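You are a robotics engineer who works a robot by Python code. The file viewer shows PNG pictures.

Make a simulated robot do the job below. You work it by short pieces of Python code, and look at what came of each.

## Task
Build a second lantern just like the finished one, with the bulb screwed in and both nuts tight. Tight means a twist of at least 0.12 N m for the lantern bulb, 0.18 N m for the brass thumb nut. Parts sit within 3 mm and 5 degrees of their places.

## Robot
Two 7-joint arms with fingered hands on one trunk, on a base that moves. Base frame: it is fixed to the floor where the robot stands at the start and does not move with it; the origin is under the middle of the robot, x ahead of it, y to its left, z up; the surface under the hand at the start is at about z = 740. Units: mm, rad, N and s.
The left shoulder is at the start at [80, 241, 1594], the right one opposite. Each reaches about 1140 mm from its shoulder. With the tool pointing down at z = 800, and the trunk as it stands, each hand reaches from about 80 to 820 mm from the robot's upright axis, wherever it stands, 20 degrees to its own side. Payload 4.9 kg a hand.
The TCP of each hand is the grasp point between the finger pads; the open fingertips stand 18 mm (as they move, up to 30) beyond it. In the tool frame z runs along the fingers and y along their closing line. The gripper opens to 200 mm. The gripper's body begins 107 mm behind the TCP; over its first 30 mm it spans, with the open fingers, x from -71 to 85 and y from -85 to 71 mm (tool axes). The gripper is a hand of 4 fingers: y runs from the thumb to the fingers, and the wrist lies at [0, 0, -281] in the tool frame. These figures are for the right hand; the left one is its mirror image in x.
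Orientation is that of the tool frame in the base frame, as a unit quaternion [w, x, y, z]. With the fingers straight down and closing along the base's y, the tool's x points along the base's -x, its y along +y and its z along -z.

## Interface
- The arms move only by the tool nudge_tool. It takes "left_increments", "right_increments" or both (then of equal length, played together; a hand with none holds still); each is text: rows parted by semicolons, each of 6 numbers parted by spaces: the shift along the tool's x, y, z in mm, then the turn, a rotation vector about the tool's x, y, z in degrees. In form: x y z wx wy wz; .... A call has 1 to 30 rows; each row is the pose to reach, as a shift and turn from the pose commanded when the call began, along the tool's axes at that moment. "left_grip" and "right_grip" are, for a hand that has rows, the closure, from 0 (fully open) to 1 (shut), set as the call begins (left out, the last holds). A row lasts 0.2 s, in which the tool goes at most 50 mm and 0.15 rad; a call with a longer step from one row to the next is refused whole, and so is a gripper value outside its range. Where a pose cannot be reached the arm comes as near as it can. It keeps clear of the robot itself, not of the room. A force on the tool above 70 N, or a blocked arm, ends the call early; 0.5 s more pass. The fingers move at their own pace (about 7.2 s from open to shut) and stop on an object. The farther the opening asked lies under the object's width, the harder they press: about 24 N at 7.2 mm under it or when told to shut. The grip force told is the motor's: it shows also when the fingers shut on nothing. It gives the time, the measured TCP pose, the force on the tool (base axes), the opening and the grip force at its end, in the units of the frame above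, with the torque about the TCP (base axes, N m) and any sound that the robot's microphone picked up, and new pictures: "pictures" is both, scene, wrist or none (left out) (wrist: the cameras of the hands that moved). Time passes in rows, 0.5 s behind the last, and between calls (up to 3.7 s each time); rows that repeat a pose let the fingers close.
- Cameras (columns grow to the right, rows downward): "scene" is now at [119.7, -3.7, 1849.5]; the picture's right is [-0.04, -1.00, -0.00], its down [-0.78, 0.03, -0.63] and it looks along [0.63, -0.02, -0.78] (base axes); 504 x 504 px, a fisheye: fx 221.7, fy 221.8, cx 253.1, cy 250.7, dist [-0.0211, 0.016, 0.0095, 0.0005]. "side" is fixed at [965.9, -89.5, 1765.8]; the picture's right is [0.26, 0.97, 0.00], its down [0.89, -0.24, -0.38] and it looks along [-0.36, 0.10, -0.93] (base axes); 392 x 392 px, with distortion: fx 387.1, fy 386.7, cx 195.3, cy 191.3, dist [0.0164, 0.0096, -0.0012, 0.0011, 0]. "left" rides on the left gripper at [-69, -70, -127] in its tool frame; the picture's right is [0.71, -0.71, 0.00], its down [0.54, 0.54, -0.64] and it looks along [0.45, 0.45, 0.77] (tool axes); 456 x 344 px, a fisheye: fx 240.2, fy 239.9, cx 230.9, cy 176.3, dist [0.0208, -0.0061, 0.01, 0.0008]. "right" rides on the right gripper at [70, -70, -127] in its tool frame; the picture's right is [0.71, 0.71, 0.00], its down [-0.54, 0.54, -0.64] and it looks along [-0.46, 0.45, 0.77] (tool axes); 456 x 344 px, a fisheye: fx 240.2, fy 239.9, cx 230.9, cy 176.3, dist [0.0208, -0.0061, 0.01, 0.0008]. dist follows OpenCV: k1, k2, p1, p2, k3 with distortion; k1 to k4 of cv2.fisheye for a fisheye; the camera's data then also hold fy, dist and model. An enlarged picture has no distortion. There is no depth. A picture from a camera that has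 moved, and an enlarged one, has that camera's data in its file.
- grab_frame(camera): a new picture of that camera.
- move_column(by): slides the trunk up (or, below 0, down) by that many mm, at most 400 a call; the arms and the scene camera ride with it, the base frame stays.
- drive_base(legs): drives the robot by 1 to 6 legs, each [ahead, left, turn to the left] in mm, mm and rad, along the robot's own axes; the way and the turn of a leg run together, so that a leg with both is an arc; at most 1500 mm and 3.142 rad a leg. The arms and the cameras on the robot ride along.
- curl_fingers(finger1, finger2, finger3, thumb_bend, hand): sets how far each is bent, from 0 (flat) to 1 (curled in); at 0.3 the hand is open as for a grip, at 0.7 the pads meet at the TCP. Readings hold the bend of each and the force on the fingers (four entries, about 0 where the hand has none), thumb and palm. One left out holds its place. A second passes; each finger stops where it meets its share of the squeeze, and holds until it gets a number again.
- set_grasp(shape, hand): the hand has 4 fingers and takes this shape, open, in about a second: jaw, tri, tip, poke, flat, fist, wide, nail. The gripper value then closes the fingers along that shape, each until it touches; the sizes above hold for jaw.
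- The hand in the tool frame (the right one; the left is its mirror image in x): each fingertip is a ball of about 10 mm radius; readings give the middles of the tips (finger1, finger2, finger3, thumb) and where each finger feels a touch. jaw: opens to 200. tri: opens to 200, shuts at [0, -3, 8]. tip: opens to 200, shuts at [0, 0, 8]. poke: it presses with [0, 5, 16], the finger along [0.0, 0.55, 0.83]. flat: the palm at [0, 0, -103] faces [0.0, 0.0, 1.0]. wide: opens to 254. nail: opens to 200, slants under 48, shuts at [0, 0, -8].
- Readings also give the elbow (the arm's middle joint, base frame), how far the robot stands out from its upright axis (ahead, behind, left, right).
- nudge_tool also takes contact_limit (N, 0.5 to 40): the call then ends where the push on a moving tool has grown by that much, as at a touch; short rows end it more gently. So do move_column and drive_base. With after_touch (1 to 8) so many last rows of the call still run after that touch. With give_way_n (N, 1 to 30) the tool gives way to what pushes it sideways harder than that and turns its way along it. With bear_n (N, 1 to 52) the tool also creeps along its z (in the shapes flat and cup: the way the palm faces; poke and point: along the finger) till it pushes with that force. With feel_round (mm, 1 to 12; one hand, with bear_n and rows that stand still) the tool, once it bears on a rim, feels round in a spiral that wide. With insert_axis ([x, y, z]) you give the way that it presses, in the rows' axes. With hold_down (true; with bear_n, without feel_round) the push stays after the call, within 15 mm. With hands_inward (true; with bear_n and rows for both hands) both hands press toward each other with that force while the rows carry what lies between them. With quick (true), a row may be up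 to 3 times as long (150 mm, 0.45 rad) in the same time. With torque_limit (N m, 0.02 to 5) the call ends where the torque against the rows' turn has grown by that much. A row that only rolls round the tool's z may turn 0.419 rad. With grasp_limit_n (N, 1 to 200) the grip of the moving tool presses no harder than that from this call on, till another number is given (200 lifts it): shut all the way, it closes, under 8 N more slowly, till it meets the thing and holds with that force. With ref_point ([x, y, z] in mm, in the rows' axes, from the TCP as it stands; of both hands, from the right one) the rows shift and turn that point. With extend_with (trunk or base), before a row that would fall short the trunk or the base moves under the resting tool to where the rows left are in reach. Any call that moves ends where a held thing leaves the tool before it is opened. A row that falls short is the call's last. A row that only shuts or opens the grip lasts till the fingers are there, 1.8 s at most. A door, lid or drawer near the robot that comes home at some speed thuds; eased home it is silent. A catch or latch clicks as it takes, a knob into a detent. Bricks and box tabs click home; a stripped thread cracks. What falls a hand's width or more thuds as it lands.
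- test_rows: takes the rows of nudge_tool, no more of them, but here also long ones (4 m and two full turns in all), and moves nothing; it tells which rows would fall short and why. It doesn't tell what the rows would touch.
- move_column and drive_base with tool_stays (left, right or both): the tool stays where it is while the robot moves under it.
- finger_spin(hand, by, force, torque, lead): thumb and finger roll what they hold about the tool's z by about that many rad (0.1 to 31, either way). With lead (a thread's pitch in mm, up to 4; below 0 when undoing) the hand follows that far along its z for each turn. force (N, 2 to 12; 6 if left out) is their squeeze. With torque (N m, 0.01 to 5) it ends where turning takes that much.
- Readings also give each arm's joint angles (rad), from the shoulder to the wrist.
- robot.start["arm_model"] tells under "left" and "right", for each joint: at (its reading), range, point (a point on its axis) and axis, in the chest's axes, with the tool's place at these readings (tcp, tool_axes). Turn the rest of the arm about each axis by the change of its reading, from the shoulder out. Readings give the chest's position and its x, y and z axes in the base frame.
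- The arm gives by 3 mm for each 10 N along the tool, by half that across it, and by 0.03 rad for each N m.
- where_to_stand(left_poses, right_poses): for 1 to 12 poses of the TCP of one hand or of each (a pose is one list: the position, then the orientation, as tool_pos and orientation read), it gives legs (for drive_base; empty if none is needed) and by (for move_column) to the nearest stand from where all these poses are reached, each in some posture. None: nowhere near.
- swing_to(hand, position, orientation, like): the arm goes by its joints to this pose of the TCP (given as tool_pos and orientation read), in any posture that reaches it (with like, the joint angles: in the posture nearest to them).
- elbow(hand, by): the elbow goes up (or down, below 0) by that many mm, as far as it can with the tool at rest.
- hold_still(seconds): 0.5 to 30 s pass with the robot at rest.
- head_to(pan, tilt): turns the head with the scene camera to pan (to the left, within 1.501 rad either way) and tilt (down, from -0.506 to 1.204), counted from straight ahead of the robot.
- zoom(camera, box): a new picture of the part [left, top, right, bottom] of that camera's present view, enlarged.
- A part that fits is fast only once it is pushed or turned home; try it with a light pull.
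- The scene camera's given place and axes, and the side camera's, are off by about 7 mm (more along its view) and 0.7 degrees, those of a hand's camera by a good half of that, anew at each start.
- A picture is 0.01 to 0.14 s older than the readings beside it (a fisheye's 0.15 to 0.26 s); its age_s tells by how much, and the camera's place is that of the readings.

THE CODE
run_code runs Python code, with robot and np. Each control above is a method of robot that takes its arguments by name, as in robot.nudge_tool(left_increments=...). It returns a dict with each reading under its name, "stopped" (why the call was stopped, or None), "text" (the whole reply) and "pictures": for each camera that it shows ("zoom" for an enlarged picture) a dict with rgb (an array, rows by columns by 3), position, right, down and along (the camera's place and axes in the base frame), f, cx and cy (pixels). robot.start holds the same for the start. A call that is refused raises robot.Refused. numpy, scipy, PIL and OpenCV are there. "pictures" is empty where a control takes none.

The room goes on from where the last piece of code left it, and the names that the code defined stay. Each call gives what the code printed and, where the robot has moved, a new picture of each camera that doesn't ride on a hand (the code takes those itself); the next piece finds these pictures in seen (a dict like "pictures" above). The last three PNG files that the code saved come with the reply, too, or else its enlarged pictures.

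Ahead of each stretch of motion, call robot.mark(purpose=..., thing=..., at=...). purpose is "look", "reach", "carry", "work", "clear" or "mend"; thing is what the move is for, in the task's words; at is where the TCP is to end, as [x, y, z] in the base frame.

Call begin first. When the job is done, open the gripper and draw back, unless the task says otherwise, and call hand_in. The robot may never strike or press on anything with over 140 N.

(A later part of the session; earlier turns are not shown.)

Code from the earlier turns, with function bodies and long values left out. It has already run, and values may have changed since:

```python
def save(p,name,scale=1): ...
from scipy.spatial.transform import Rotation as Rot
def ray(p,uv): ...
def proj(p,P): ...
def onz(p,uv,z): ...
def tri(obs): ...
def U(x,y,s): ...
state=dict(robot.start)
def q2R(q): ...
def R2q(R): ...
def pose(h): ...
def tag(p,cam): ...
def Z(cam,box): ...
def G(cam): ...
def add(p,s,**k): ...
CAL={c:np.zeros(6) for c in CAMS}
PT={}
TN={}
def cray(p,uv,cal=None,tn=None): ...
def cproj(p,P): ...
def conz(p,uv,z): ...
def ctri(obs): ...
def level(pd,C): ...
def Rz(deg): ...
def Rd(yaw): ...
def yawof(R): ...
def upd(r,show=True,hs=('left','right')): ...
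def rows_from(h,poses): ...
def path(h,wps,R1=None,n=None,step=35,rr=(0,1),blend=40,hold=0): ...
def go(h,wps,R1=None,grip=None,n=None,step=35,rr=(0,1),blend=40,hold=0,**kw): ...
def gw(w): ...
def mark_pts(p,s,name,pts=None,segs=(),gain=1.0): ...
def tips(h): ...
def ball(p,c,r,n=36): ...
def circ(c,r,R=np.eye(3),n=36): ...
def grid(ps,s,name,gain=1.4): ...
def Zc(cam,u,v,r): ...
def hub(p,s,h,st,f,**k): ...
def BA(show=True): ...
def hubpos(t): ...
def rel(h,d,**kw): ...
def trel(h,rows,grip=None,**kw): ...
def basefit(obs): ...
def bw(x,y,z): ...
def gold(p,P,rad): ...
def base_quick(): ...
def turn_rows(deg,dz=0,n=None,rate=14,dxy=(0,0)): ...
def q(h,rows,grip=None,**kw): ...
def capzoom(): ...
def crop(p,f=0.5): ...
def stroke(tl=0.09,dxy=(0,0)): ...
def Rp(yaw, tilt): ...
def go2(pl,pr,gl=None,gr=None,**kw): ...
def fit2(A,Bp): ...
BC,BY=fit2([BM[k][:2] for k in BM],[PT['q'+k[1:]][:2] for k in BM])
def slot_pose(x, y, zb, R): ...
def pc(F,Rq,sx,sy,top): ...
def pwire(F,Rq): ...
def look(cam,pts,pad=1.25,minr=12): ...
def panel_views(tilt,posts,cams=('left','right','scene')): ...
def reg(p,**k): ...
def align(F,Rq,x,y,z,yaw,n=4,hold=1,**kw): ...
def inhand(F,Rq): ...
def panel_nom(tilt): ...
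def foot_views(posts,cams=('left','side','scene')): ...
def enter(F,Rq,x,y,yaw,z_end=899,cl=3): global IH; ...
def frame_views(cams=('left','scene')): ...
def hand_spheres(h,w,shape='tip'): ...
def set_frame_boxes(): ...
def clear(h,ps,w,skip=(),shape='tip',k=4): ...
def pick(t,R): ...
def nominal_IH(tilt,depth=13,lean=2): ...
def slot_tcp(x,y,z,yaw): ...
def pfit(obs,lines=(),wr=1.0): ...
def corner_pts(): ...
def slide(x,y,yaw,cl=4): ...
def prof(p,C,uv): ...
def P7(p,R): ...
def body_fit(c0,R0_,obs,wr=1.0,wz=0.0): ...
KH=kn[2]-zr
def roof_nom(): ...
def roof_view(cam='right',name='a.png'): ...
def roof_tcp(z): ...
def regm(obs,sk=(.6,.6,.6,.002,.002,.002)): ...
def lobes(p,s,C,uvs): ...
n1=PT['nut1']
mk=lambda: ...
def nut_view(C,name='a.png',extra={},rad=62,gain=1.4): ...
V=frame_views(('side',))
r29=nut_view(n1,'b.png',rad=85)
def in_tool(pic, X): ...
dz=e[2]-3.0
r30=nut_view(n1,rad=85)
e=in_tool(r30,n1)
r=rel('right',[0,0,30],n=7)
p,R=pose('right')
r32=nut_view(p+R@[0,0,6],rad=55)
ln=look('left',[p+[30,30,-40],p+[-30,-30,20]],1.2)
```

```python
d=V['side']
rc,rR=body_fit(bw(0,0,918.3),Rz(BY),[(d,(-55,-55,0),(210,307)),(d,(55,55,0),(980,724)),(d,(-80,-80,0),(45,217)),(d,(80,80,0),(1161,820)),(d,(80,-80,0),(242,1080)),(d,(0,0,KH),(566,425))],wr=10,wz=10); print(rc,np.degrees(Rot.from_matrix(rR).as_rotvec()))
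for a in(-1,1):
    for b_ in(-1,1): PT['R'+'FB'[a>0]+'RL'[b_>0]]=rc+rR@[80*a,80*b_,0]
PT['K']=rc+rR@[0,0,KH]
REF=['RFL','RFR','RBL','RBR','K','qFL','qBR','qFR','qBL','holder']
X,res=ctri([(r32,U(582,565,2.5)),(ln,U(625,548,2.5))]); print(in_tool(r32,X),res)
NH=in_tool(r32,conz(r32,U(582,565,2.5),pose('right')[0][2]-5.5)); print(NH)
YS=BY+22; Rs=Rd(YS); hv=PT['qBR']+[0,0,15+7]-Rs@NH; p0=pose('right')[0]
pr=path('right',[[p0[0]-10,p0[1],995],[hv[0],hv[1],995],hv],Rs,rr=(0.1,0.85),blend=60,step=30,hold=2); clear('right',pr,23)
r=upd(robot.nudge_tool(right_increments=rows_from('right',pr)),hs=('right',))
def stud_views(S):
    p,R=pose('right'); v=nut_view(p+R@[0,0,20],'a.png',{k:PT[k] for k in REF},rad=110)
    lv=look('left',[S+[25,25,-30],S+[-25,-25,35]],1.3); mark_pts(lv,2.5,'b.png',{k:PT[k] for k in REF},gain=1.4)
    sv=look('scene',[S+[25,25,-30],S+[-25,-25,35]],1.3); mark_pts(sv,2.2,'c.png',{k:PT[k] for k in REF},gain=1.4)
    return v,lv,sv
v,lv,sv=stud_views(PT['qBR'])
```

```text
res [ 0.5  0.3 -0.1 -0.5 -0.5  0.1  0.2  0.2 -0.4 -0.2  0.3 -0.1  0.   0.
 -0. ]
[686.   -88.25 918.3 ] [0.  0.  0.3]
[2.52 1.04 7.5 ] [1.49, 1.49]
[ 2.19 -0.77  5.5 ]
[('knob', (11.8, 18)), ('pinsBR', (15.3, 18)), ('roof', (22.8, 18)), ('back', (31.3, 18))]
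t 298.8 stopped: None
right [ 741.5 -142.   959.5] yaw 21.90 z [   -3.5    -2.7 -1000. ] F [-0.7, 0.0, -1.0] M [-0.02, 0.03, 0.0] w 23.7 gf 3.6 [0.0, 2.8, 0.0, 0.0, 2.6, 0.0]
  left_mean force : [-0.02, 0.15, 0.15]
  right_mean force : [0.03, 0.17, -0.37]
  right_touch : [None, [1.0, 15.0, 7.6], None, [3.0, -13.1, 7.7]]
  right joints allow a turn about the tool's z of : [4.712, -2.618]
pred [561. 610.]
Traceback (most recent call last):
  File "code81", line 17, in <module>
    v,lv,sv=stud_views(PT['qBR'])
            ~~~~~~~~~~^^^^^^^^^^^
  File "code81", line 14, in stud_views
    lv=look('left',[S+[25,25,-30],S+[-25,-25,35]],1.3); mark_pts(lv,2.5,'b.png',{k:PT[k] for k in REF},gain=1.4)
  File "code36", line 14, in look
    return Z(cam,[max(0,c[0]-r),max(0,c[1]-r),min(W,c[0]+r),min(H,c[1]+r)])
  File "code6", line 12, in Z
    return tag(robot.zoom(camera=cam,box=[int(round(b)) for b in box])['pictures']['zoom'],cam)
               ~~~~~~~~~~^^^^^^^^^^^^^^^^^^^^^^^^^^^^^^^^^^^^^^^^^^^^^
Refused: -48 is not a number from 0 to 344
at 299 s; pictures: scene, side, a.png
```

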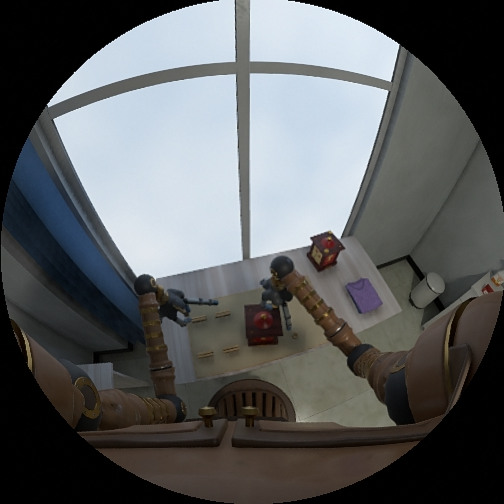

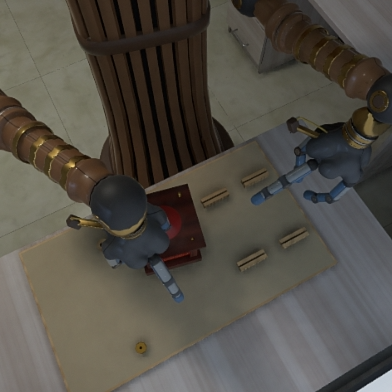

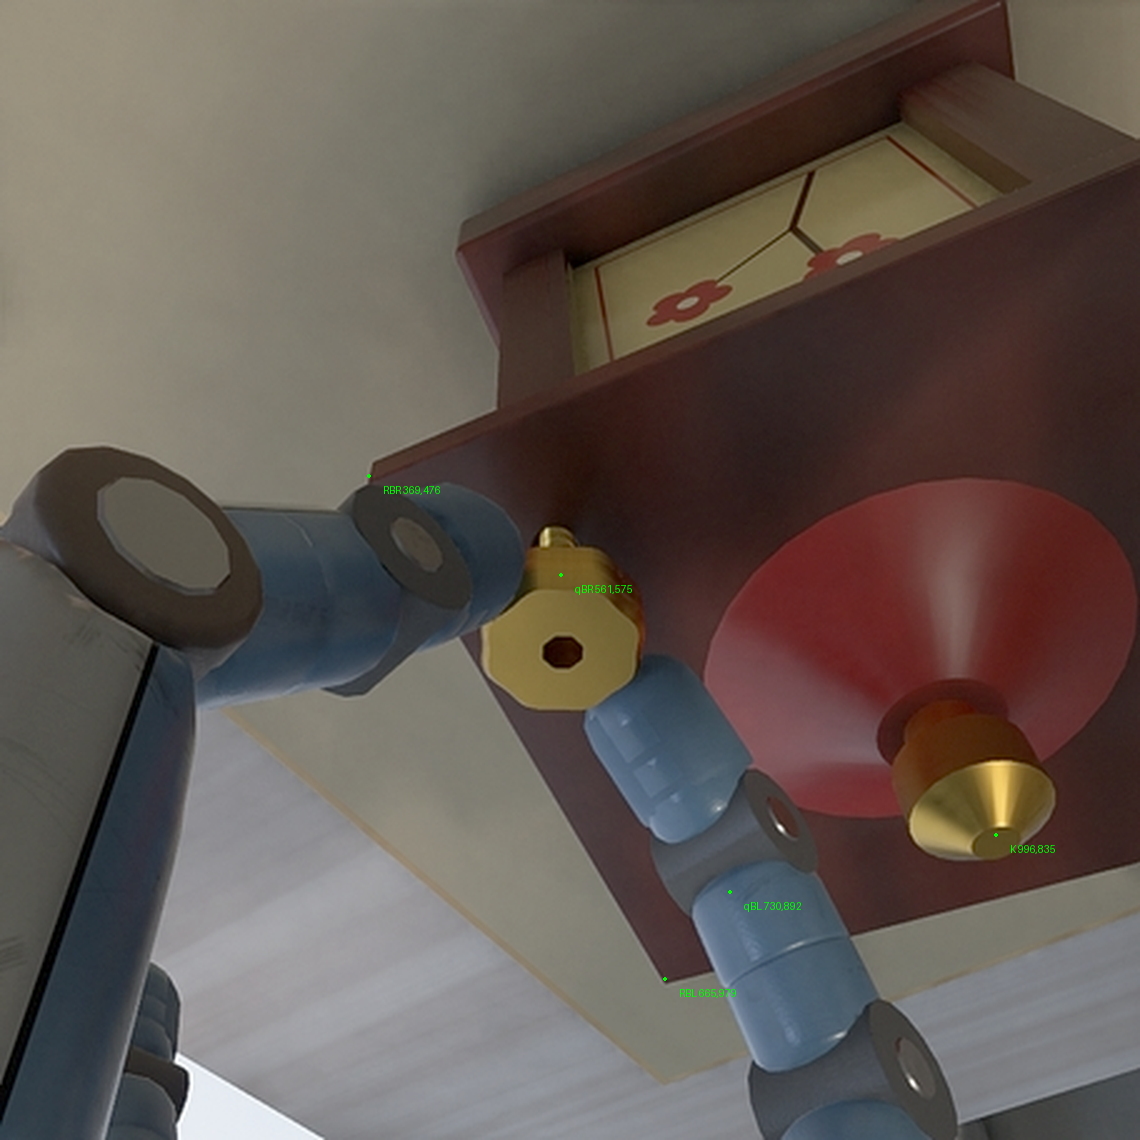

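```python
print(pose('right'))
print(state.keys() if isinstance(state,dict) else state)
```

```text
(array([ 741.5, -142. ,  959.5]), array([[-0.93, -0.37, -0.  ],
       [-0.37,  0.93, -0.  ],
       [ 0.  , -0.  , -1.  ]]))
dict_keys(['stopped', 'text', 'time_s', 'left_tool_pos', 'left_orientation', 'left_force', 'left_moment', 'left_width', 'left_finger_force', 'left_shape', 'left_bend', 'left_finger forces', 'left_fingertips', 'left_joint angles', 'left_elbow', 'right_tool_pos', 'right_orientation', 'right_force', 'right_moment', 'right_width', 'right_finger_force', 'right_shape', 'right_bend', 'right_finger forces', 'right_fingertips', 'right_joint angles', 'right_elbow', 'trunk travel left (down, up)', 'robot x, y, heading', 'stands out', 'chest position', 'chest axes', 'head pan, tilt', 'pictures', 'arm_model', "right joints allow a turn about the tool's z of", 'left_mean force', 'right_mean force', 'right_touch', 'stopped in row 12 (right hand)', 'fingers rolled', 'strokes', 'stopped in row 6 (right hand)', "left joints allow a turn about the tool's z of", 'left_touch', 'stopped in row 28 (left hand)', 'stopped in row 26 (left hand)', 'stopped in row 27 (left hand)', 'stopped in row 5 (right hand)', 'stopped in row 16 (right hand)', 'stopped in row 7 (right hand)'])
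at 299 s; pictures: none, as the robot has not moved
```

```python
p,R=pose('right')
qBR=np.array([740.3,-144.0,932.1]); qFL=np.array([629.6,-34.3,932.3])
v=nut_view(p+R@[0,0,20],rad=110,extra={'qBR':qBR,'sb':np.array([740.3,-144,918.3]),'RBR':PT['RBR'],'RBL':PT['RBL'],'K':PT['K'],'RFR':PT['RFR']})
v2=nut_view(p+R@[0,0,25],name='b.png',rad=36,extra={'qBR':qBR,'sb':np.array([740.3,-144,918.3])})
s1=look('side',[qBR+[40,40,30],qBR-[40,40,0]]); mark_pts(s1,2.5,'c.png',{'qBR':qBR,'nut':p+R@np.array(NH)},gain=1.3)
print(state['text'])
```

```text
pred [561. 610.]
pred [568. 589.]
time_s: 298.8
left_tool_pos: [701.7, 239.6, 972.7]
left_orientation: [0.119, 0.632, 0.759, -0.104]
left_force: [0.5, 0.0, -0.1]
left_mean force: [-0.02, 0.15, 0.15]
left_moment: [-0.03, 0.02, 0.0]
left_width: 22.6
left_finger_force: 0.1
left_shape: tip
left_bend: [0.0, 0.66, 0.0, 0.66]
left_finger forces: [0.0, 0.0, 0.1, 0.0, 0.0, 0.0]
left_fingertips: [[-145.8, -0.3, -13.2], [0.0, 21.2, 8.3], [146.3, 0.0, -13.3], [0.7, -21.1, 7.7]]
left_joint angles: [0.38, -0.079, -0.162, 1.984, 0.323, -1.906, 0.068]
left_elbow: [290.8, 238.3, 1144.8]
right_tool_pos: [741.5, -142.0, 959.5]
right_orientation: [-0.002, -0.19, 0.982, -0.001]
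right_force: [-0.7, 0.0, -1.0]
right_mean force: [0.03, 0.17, -0.37]
right_moment: [-0.02, 0.03, 0.0]
right_width: 23.7
right_finger_force: 3.6
right_shape: tip
right_bend: [0.18, 0.65, 0.19, 0.65]
right_finger forces: [0.0, 2.8, 0.0, 0.0, 2.6, 0.0]
right_fingertips: [[128.3, -0.3, 0.0], [0.9, 22.0, 8.4], [-127.2, -0.2, 0.0], [0.0, -20.0, 8.6]]
right_touch: [-, [1.0, 15.0, 7.6], -, [3.0, -13.1, 7.7]]
right_joint angles: [1.082, 0.398, -1.614, 1.848, 0.41, -1.81, -1.312]
right_elbow: [397.4, -371.7, 1179.8]
right joints allow a turn about the tool's z of: [4.712, -2.618]
trunk travel left (down, up): [-612.0, 228.0]
robot x, y, heading: [203.6, 0.0, 0.0]
stands out: [672.0, 300.0, 394.0, 457.0]
chest position: [208.3, -0.0, 1594.1]
chest axes: [[1.0, -0.0001, -0.0028], [0.0001, 1.0, 0.0001], [0.0028, -0.0001, 1.0]]
head pan, tilt: [-0.035, 0.883]
at 299 s; pictures: a.png, b.png, c.png
```

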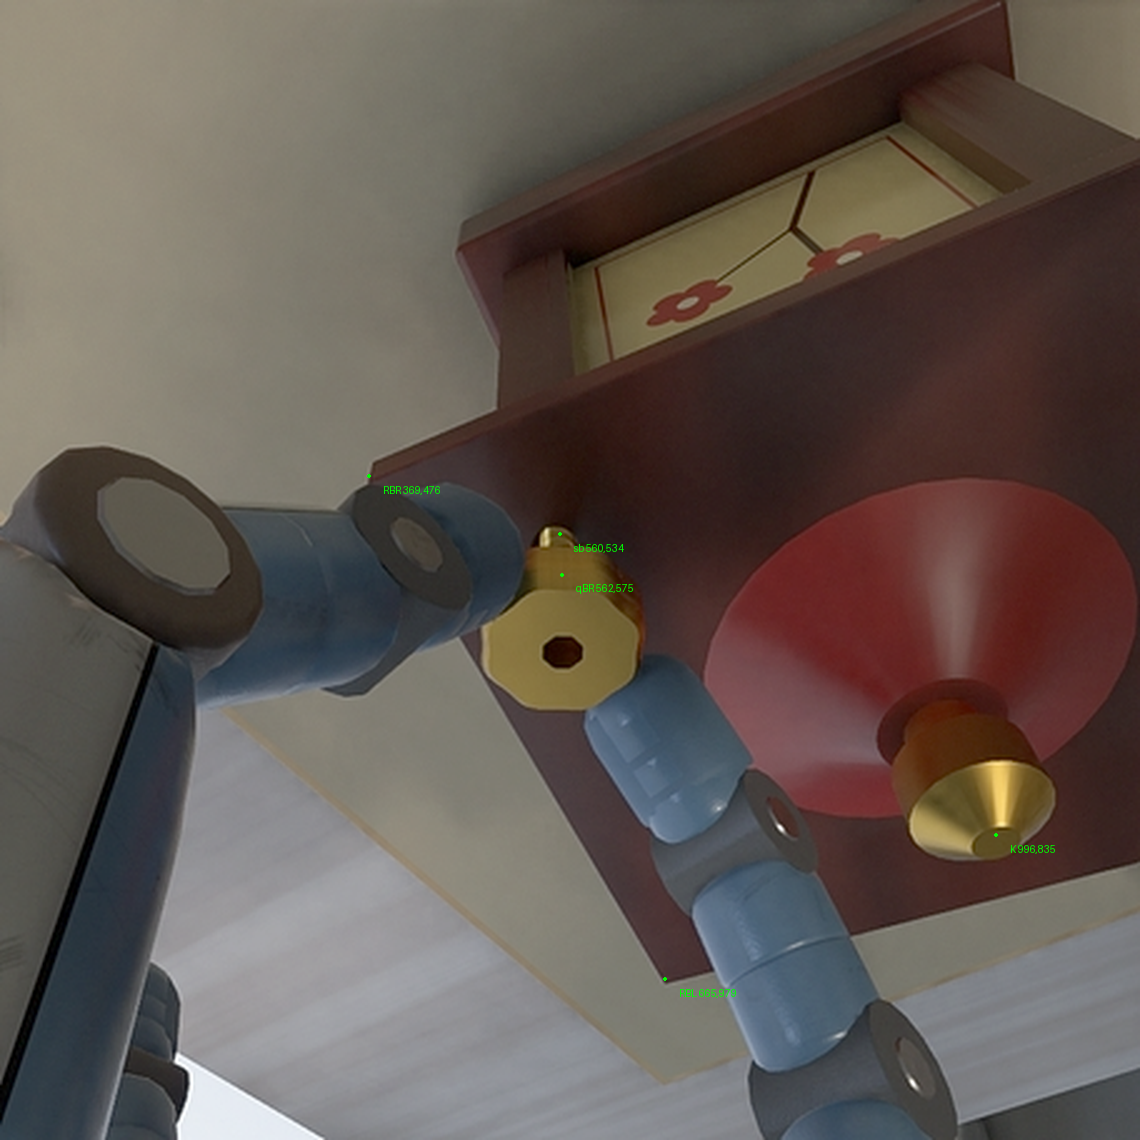

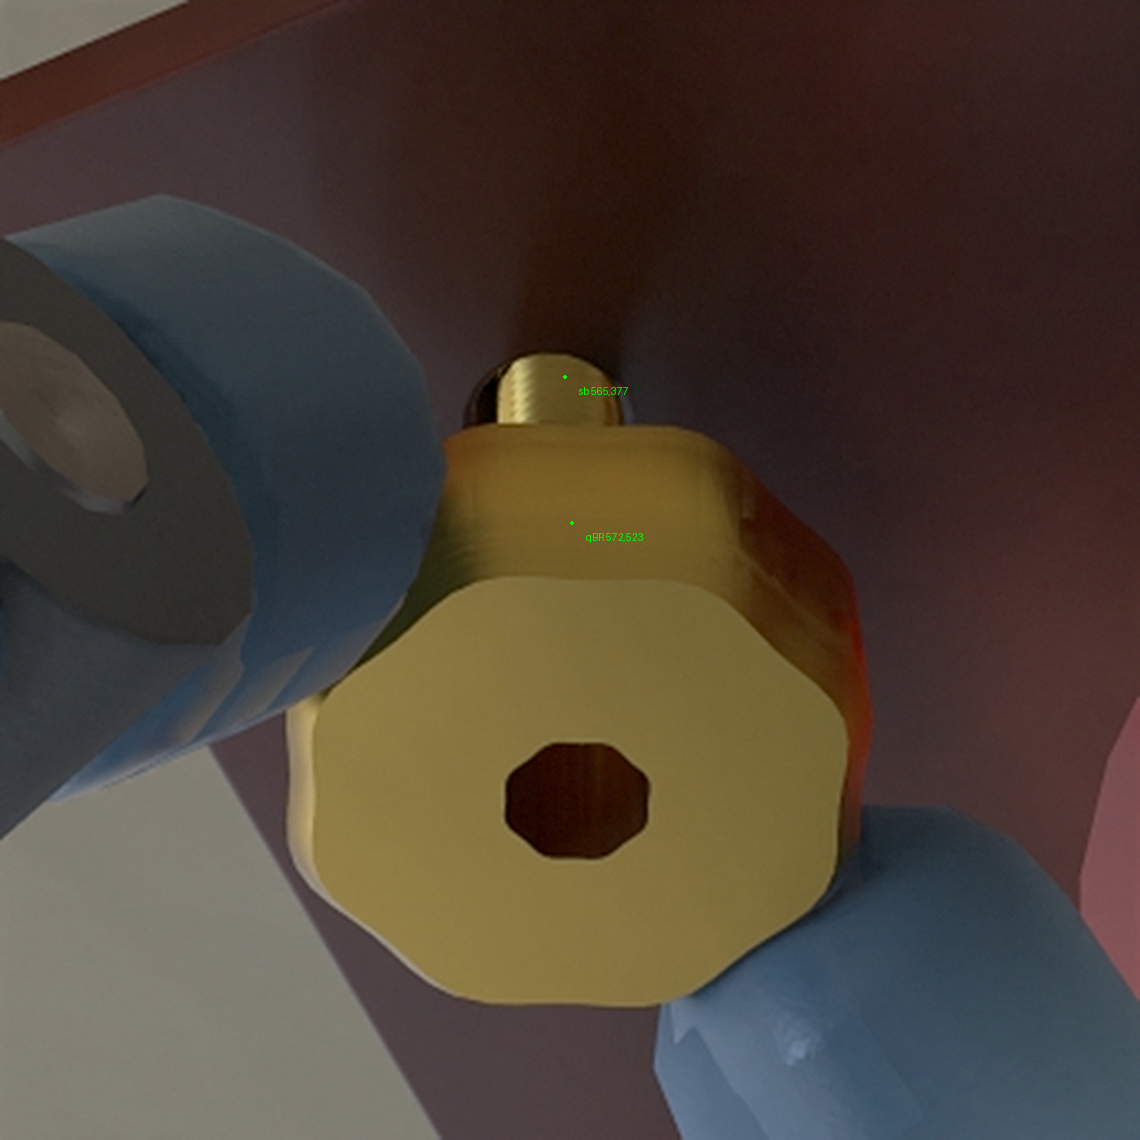

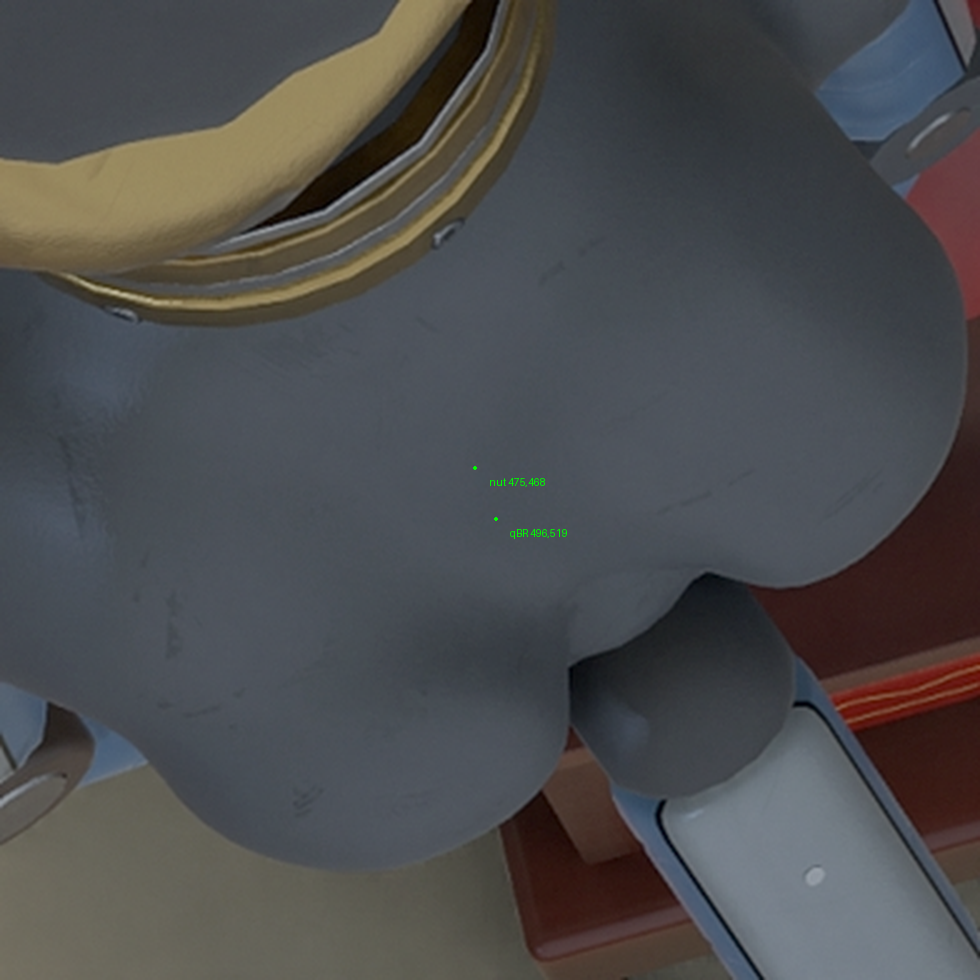

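```python
for zt in (4.5,5.5,6.5,7.5):
    N=conz(v2,U(577,800,2.5),p[2]-zt); print(zt,N,R.T@(N-p), 'width',np.linalg.norm(conz(v2,U(313,790,2.5),p[2]-zt)-conz(v2,U(843,795,2.5),p[2]-zt)))
for y in (405,418):
    print(conz(v2,U(558,y,2.5),918.3))
print('stud w',np.linalg.norm(conz(v2,U(497,415,2.5),918.3)-conz(v2,U(620,415,2.5),918.3)))
for n,uv in dict(RBR=(369,476),RBL=(666,984),K=(996,843)).items():
    print(n,conz(v,U(*uv,2.5),PT[n][2])-PT[n])
print(CAL['right'])
v3=look('right',[np.array([740.3,-144,918.3])],minr=14); mark_pts(v3,2.5,'a.png',{},gain=1.8)
v4=look('right',[PT['RBR']],minr=20); mark_pts(v4,2.5,'b.png',{'RBR':PT['RBR']},gain=1.8)
v5=look('scene',[qBR+[30,30,30],qBR-[30,30,10]]); mark_pts(v5,2.2,'c.png',{'qBR':qBR,'nut':p+R@np.array(NH)},gain=1.4)
```

```text
4.5 [ 740.52 -144.5   955.  ] [ 1.82 -1.94  4.51] width 22.947156624021893
5.5 [ 740.77 -143.8   954.  ] [ 1.32 -1.39  5.51] width 23.125646911471634
6.5 [ 741.03 -143.1   953.  ] [ 0.82 -0.84  6.5 ] width 23.304137198921392
7.5 [ 741.28 -142.4   952.  ] [ 0.32 -0.28  7.5 ] width 23.482627486371122
[ 741.25 -142.62  918.3 ]
[ 741.54 -141.92  918.3 ]
stud w 6.324302578603956
RBR [0.07 0.02 0.  ]
RBL [0.53 2.18 0.  ]
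K [0.3  2.03 0.  ]
[-3.07 -3.78  2.13 -0.01 -0.    0.  ]
at 299 s; pictures: a.png, b.png, c.png
```

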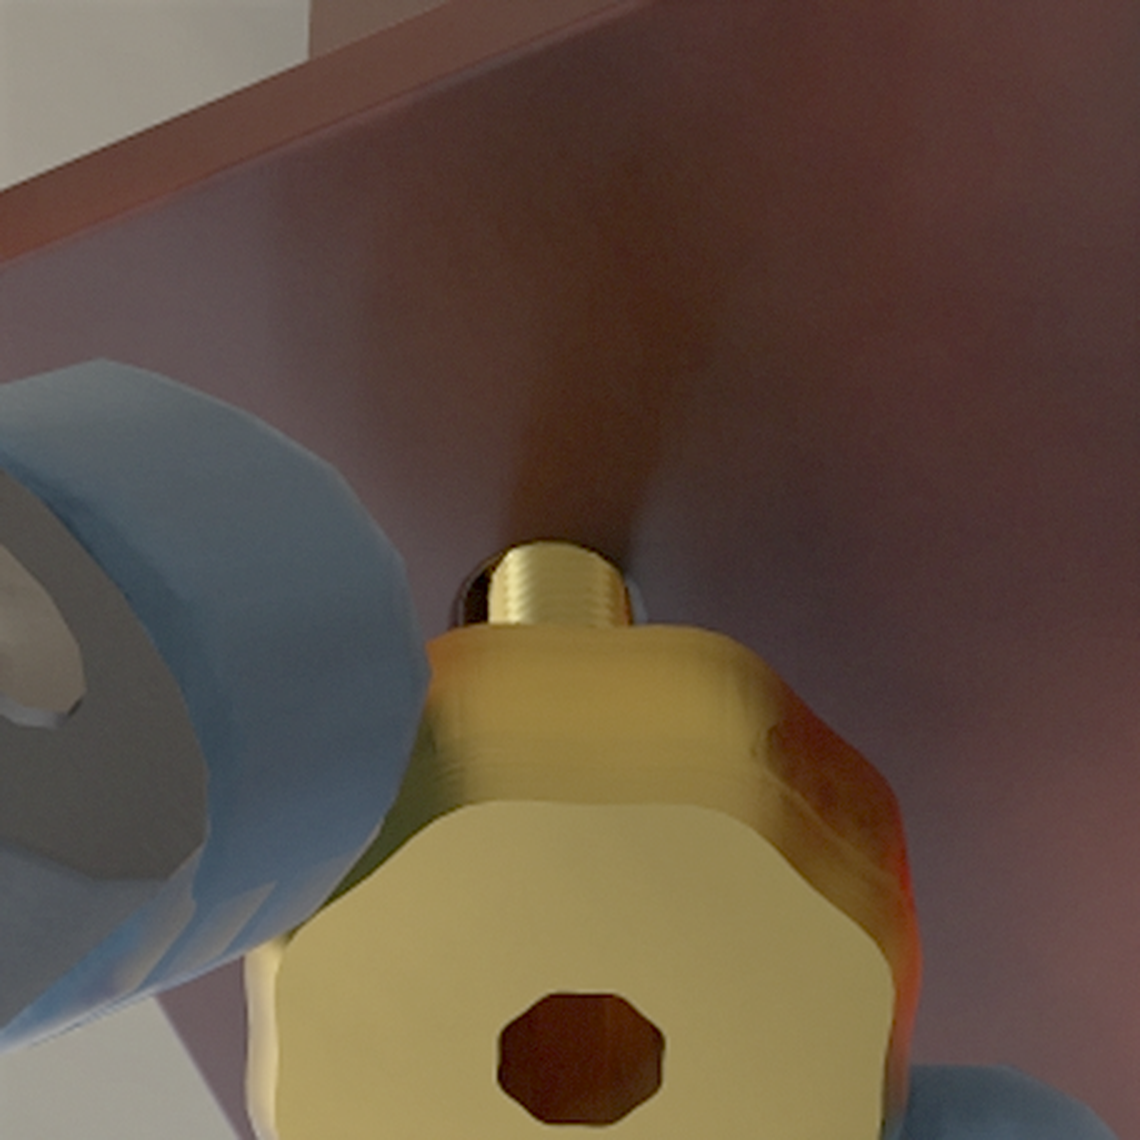

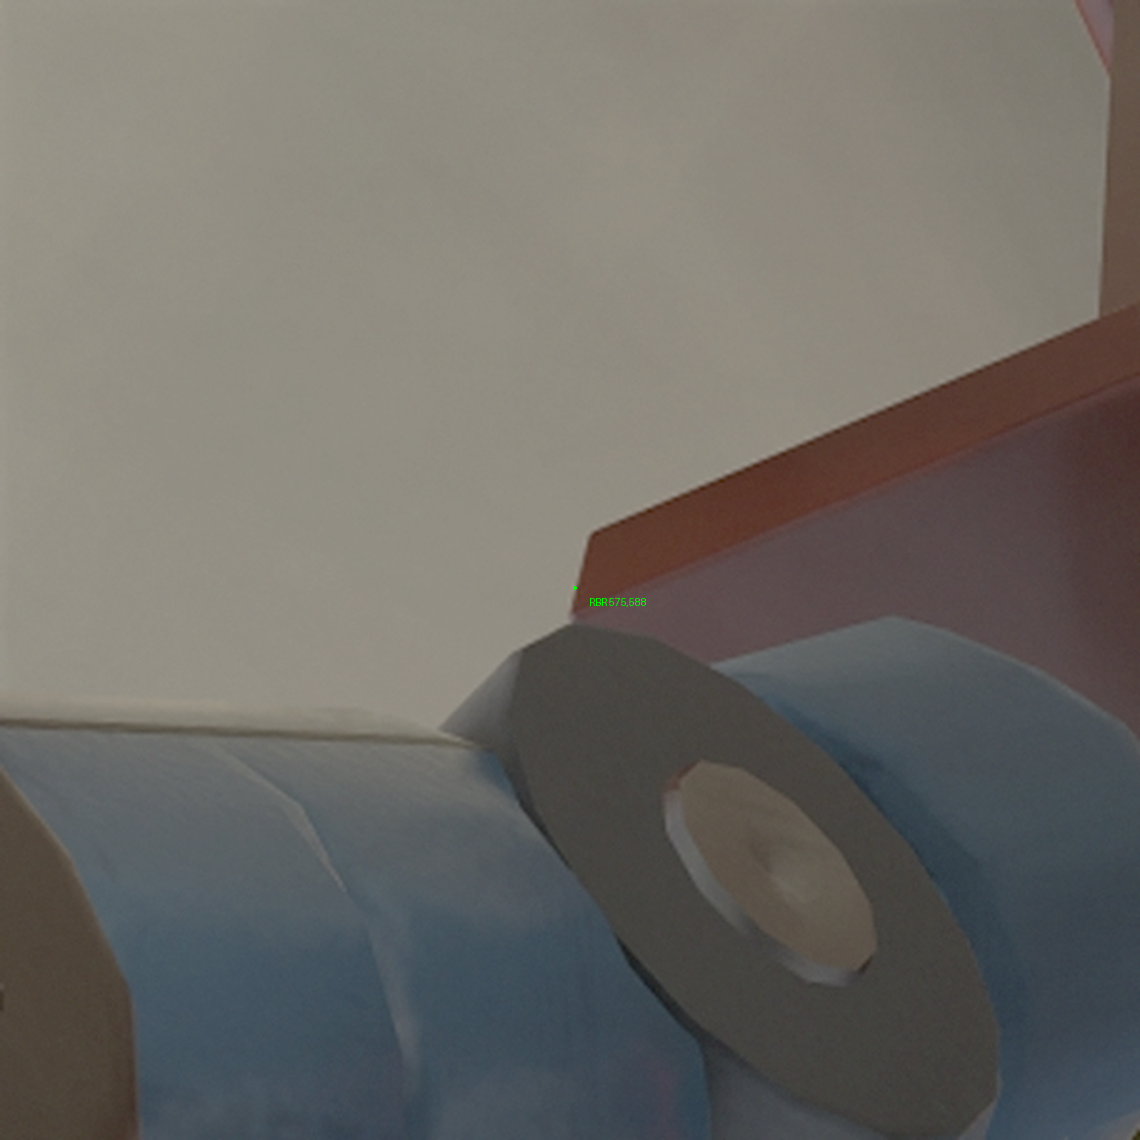

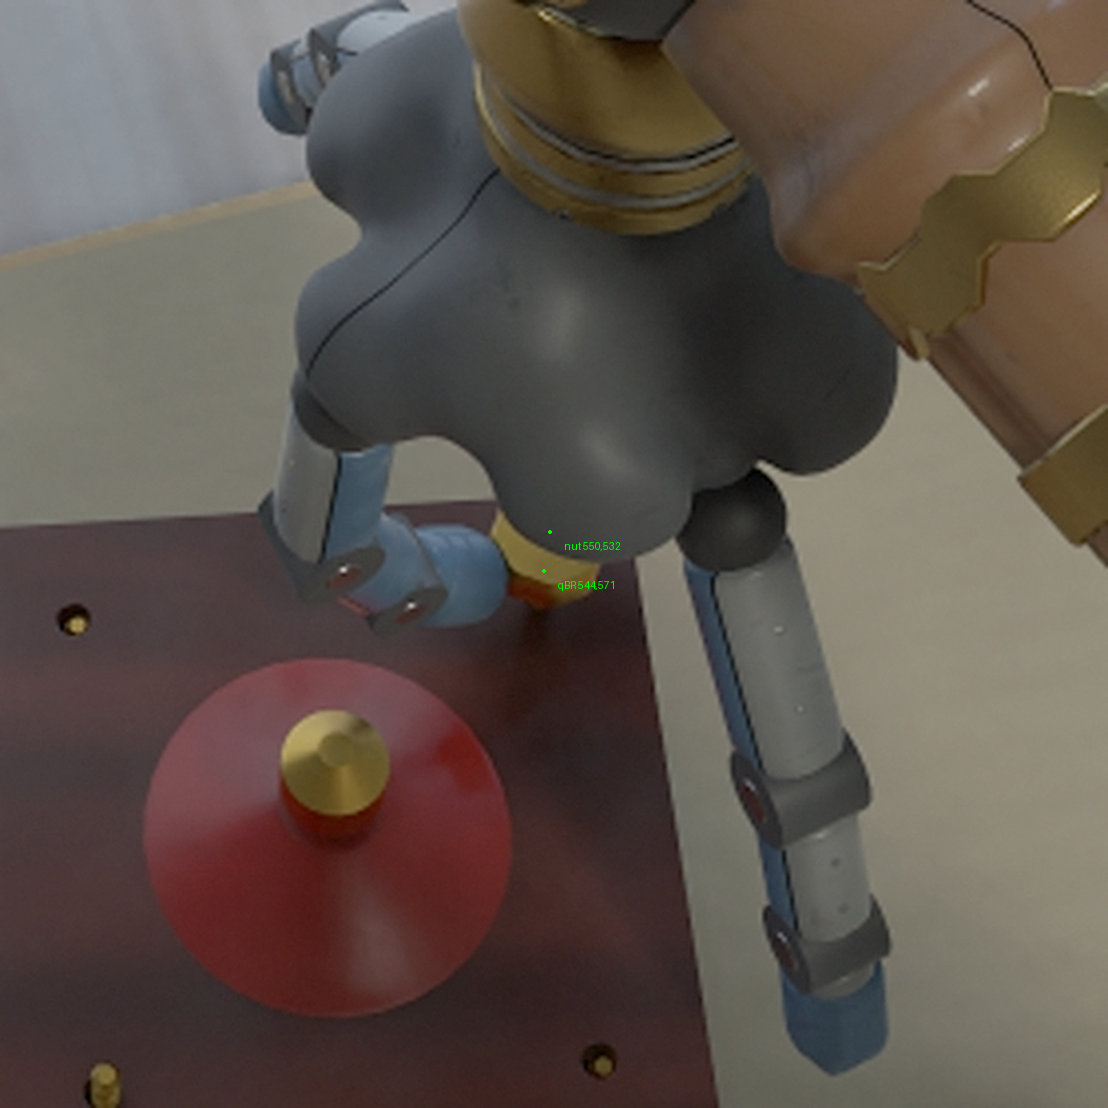

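```python
robot.mark(purpose='carry',thing='brass thumb nut',at=[741.6,-141.8,950])
d=R.T@np.array([0.15,0.25,0])
r=q('right',[[d[0],d[1],1.0*k] for k in range(1,15)],contact_limit=2)
print(r['right_fingertips'])
p,R=pose('right')
v2=nut_view(p+R@[0,0,20],name='b.png',rad=36,extra={'sb':np.array([741.25,-142.6,918.3])})
for zt in (5.5,): print(((cproj(v2,p+R@[1.32,-1.39,5.5])+.5)*2.5-.5).round())
```

```text
t 302.1 [ 743.9 -141.   945.2] yaw 21.9 F [-0.6, 0.0, 0.9] M [0.02, -0.03, 0.02] w 22.2 [2.4, 2.5] [[2.3, 13.1, 7.1], [2.0, -11.6, 7.7]]  []
[[128.3, -0.3, 0.0], [-0.4, 20.9, 8.0], [-127.8, 0.2, -1.4], [0.0, -20.0, 8.6]]
pred [569. 587.]
[574. 738.]
at 302 s; pictures: scene, side, b.png
```

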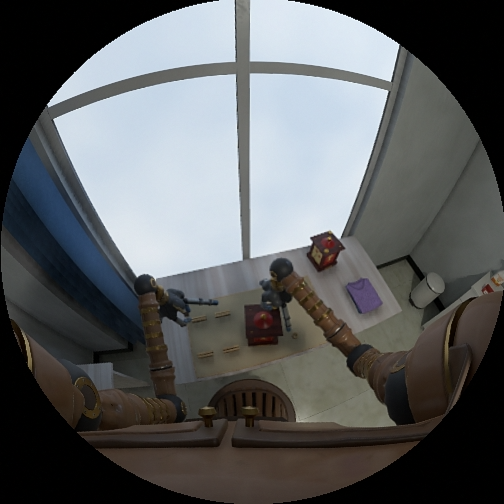

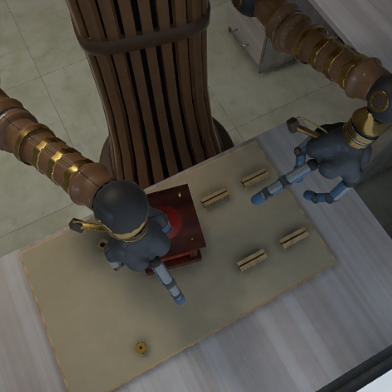

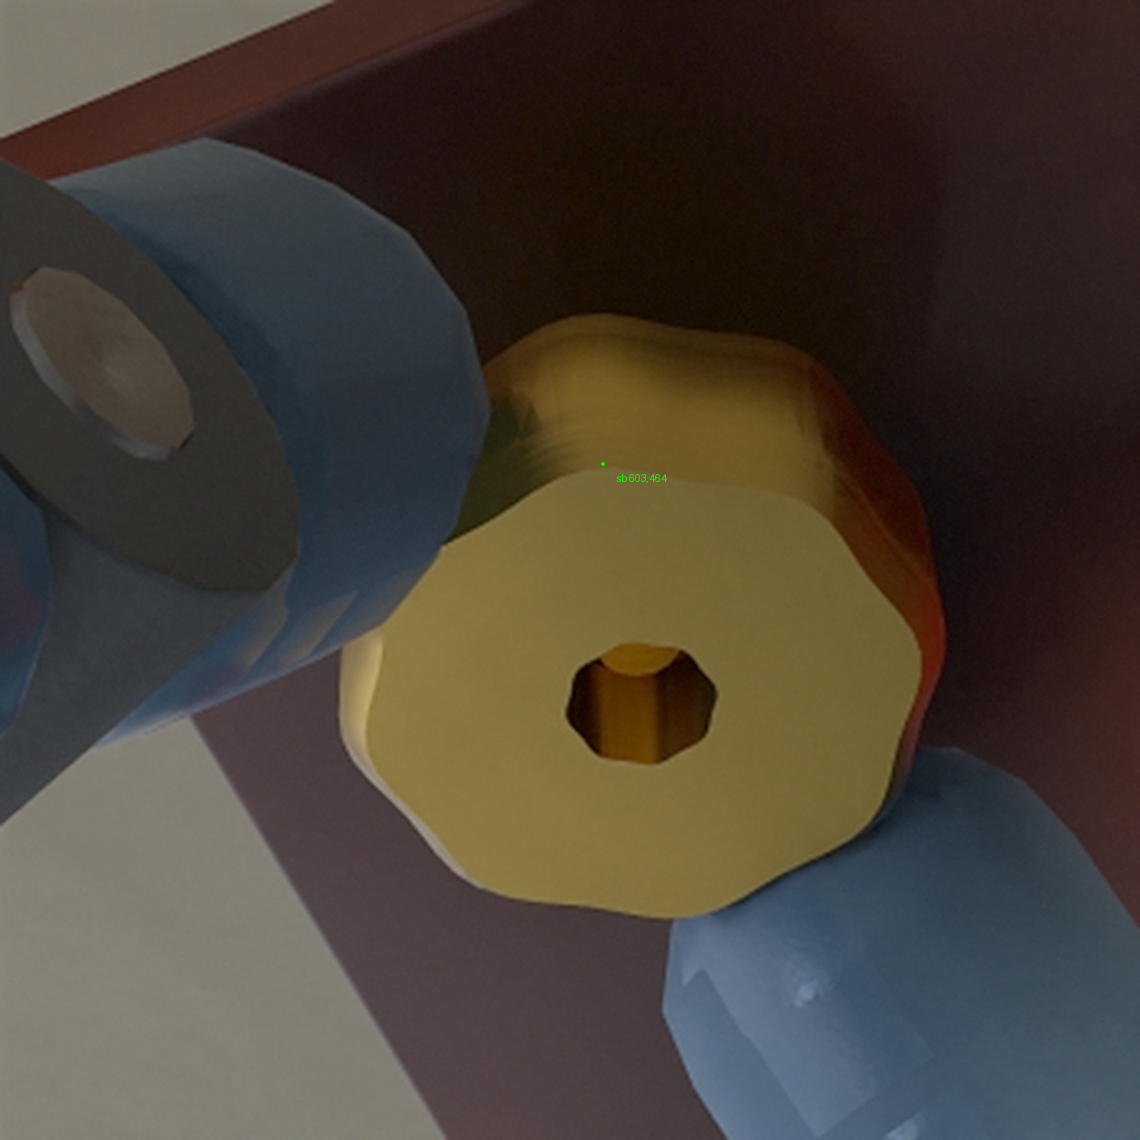

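```python
for zt in (4.5,5.5,6.5):
    N=conz(v2,U(642,703,2.5),p[2]-zt); print(zt,N,R.T@(N-p))
r=q('right',[[0.5*min(k,4),0,0.8*k] for k in range(1,8)],contact_limit=1.5)
print(r['right_fingertips'])
p,R=pose('right')
v2=nut_view(p+R@[0,0,20],name='b.png',rad=36,extra={'sb':np.array([741.25,-142.6,918.3])})
```

```text
4.5 [ 739.49 -144.03  940.7 ] [ 5.21 -1.16  4.52]
5.5 [ 739.73 -143.35  939.7 ] [ 4.73 -0.61  5.52]
6.5 [ 739.96 -142.66  938.7 ] [ 4.24 -0.06  6.52]
t 303.1 [ 743.5 -140.9  945.2] yaw 21.9 F [2.3, -0.6, -1.2] M [-0.01, -0.02, 0.01] w 22.1 [3.4, 4.2] [[2.0, 12.8, 7.7], [1.7, -11.8, 9.1]] stopped in row 3 (right hand): the force on the tool changed by as much as was asked; the  []
[[125.6, -0.4, 1.2], [-0.4, 20.9, 8.0], [-126.3, 0.0, 1.5], [0.0, -20.0, 8.6]]
pred [571. 589.]
at 303 s; pictures: scene, side, b.png
```

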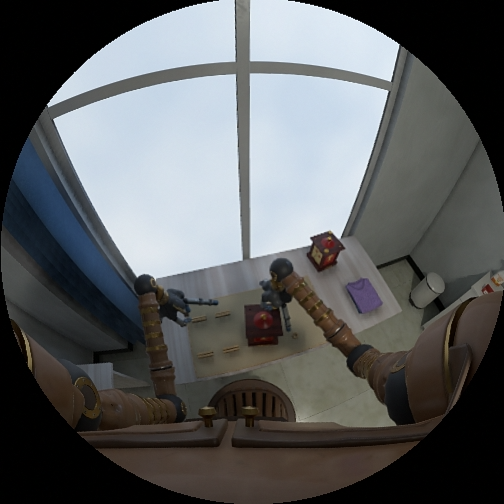

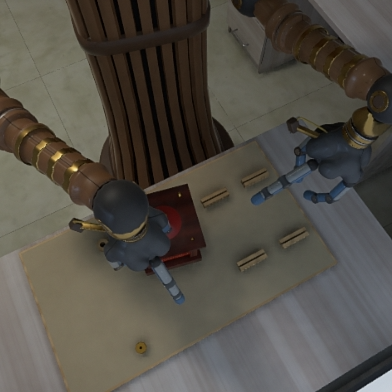

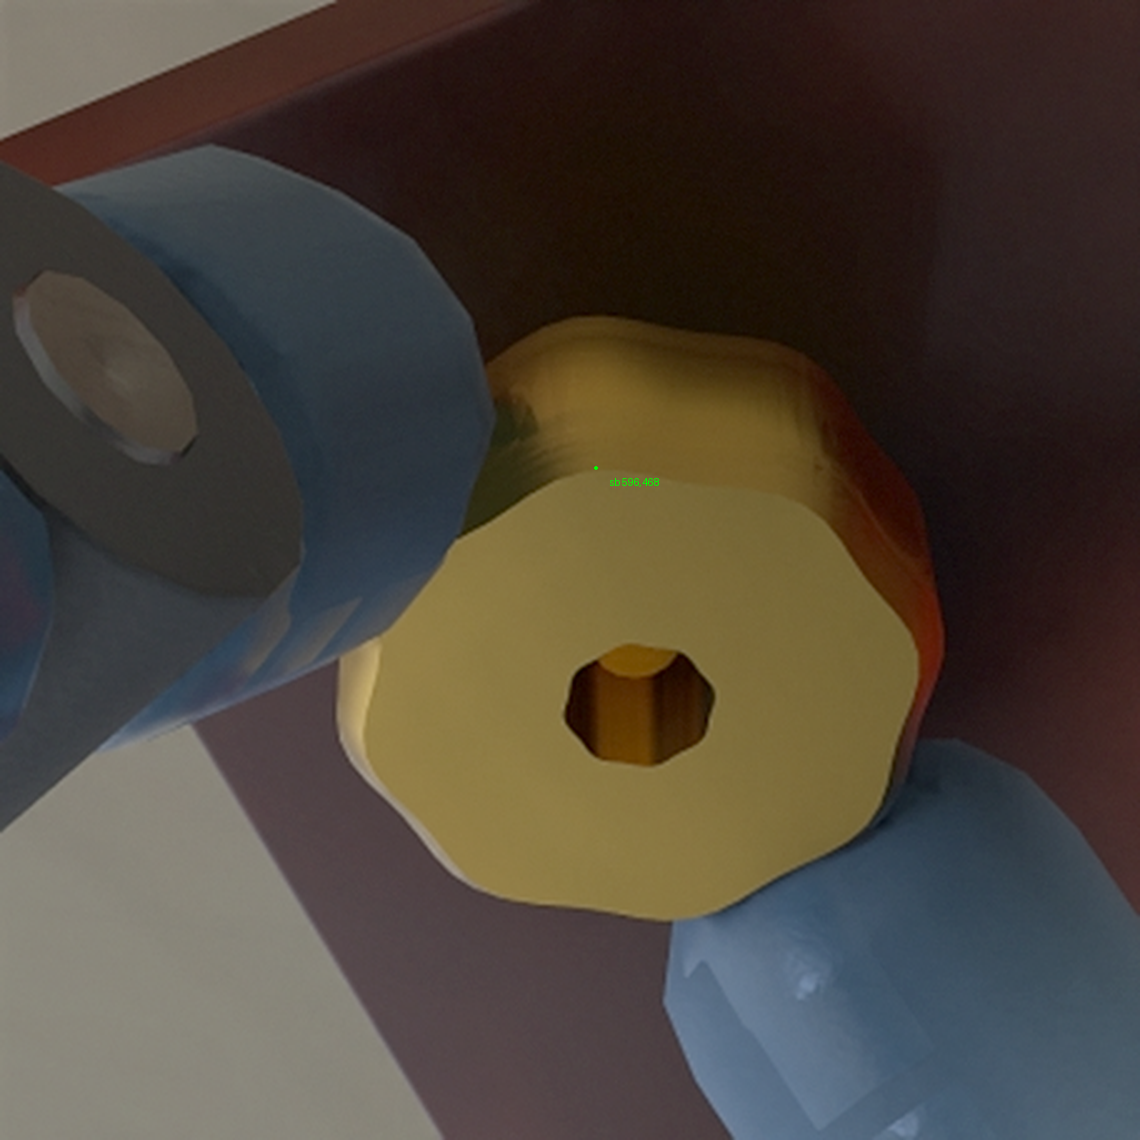

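```python
robot.mark(purpose='work',thing='brass thumb nut',at=[740,-143,942.5])
r=q('right',[[0,0,0],[0.5,0,0.5],[2,0.1,1.2],[3.6,0.2,2],[3.6,0.2,2]],grip=gw(38))
print(r['right_fingertips'])
p,R=pose('right')
v2=nut_view(p+R@[0,0,14],name='b.png',rad=40,extra={'c5.5':p+R@[0,0,5.5]})
```

```text
t 305.1 [ 739.6 -143.3  942.5] yaw 21.9 F [-0.4, 0.3, 0.5] M [0.0, 0.02, 0.02] w 37.6 [0.0, 0.0] [None, None]  []
[[146.3, -0.1, -12.3], [-0.4, 28.4, 7.2], [-145.7, 0.0, -12.6], [0.4, -28.2, 8.0]]
pred [565. 581.]
at 305 s; pictures: scene, side, b.png
```

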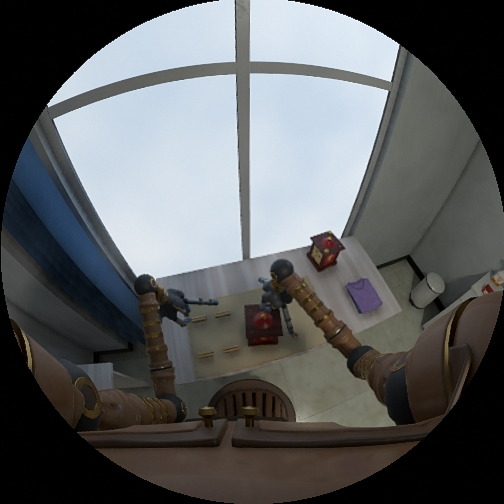

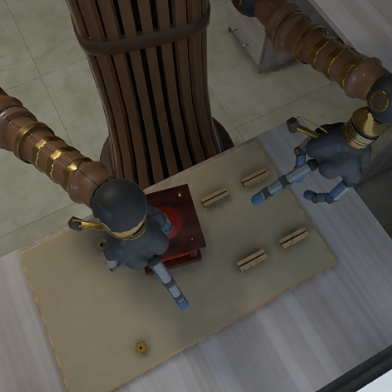

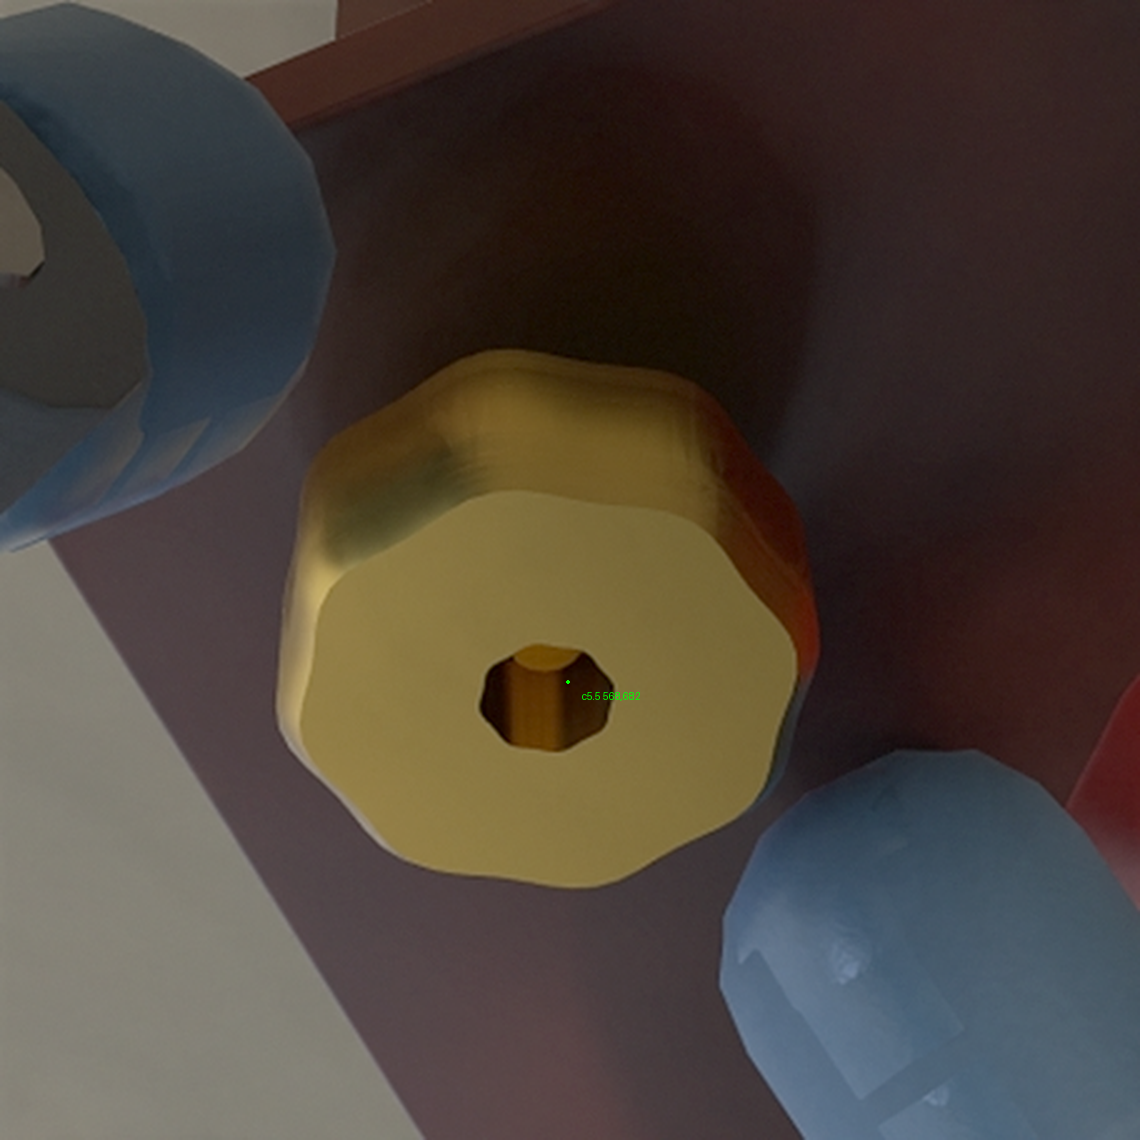

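```python
for zt in (2.0,2.8,3.8):
    N=conz(v2,U(547,697,2.5),p[2]-zt); print(zt,N,R.T@(N-p))
r=q('right',[[0,0,0]]+turn_rows(130,dz=0.8,rate=17),grip=1,grasp_limit_n=8,torque_limit=0.1)
print(r['right_fingertips'], r['right_joint angles'])
p,R=pose('right')
v2=nut_view(p+R@[0,0,14],name='b.png',rad=40,extra={'c5.5':p+R@[0,0,5.5]})
```

```text
2.0 [ 739.94 -145.34  940.5 ] [ 0.43 -2.02  2.  ]
2.8 [ 740.15 -144.77  939.7 ] [ 0.02 -1.58  2.8 ]
3.8 [ 740.42 -144.07  938.7 ] [-0.5  -1.02  3.8 ]
t 308.6 [ 739.6 -143.7  942.4] yaw -108.0 F [-0.2, 1.4, 0.0] M [0.0, -0.04, 0.0] w 20.6 [6.9, 6.7] [[-1.3, 14.2, 7.8], [1.6, -11.5, 8.0]]  []
[[117.2, 0.1, 6.3], [-0.4, 21.0, 7.8], [-117.6, 0.5, 5.7], [0.7, -19.3, 8.1]] [0.864, 0.072, -1.129, 1.824, 0.066, -1.854, 0.595]
pred [560. 574.]
at 309 s; pictures: scene, side, b.png
```

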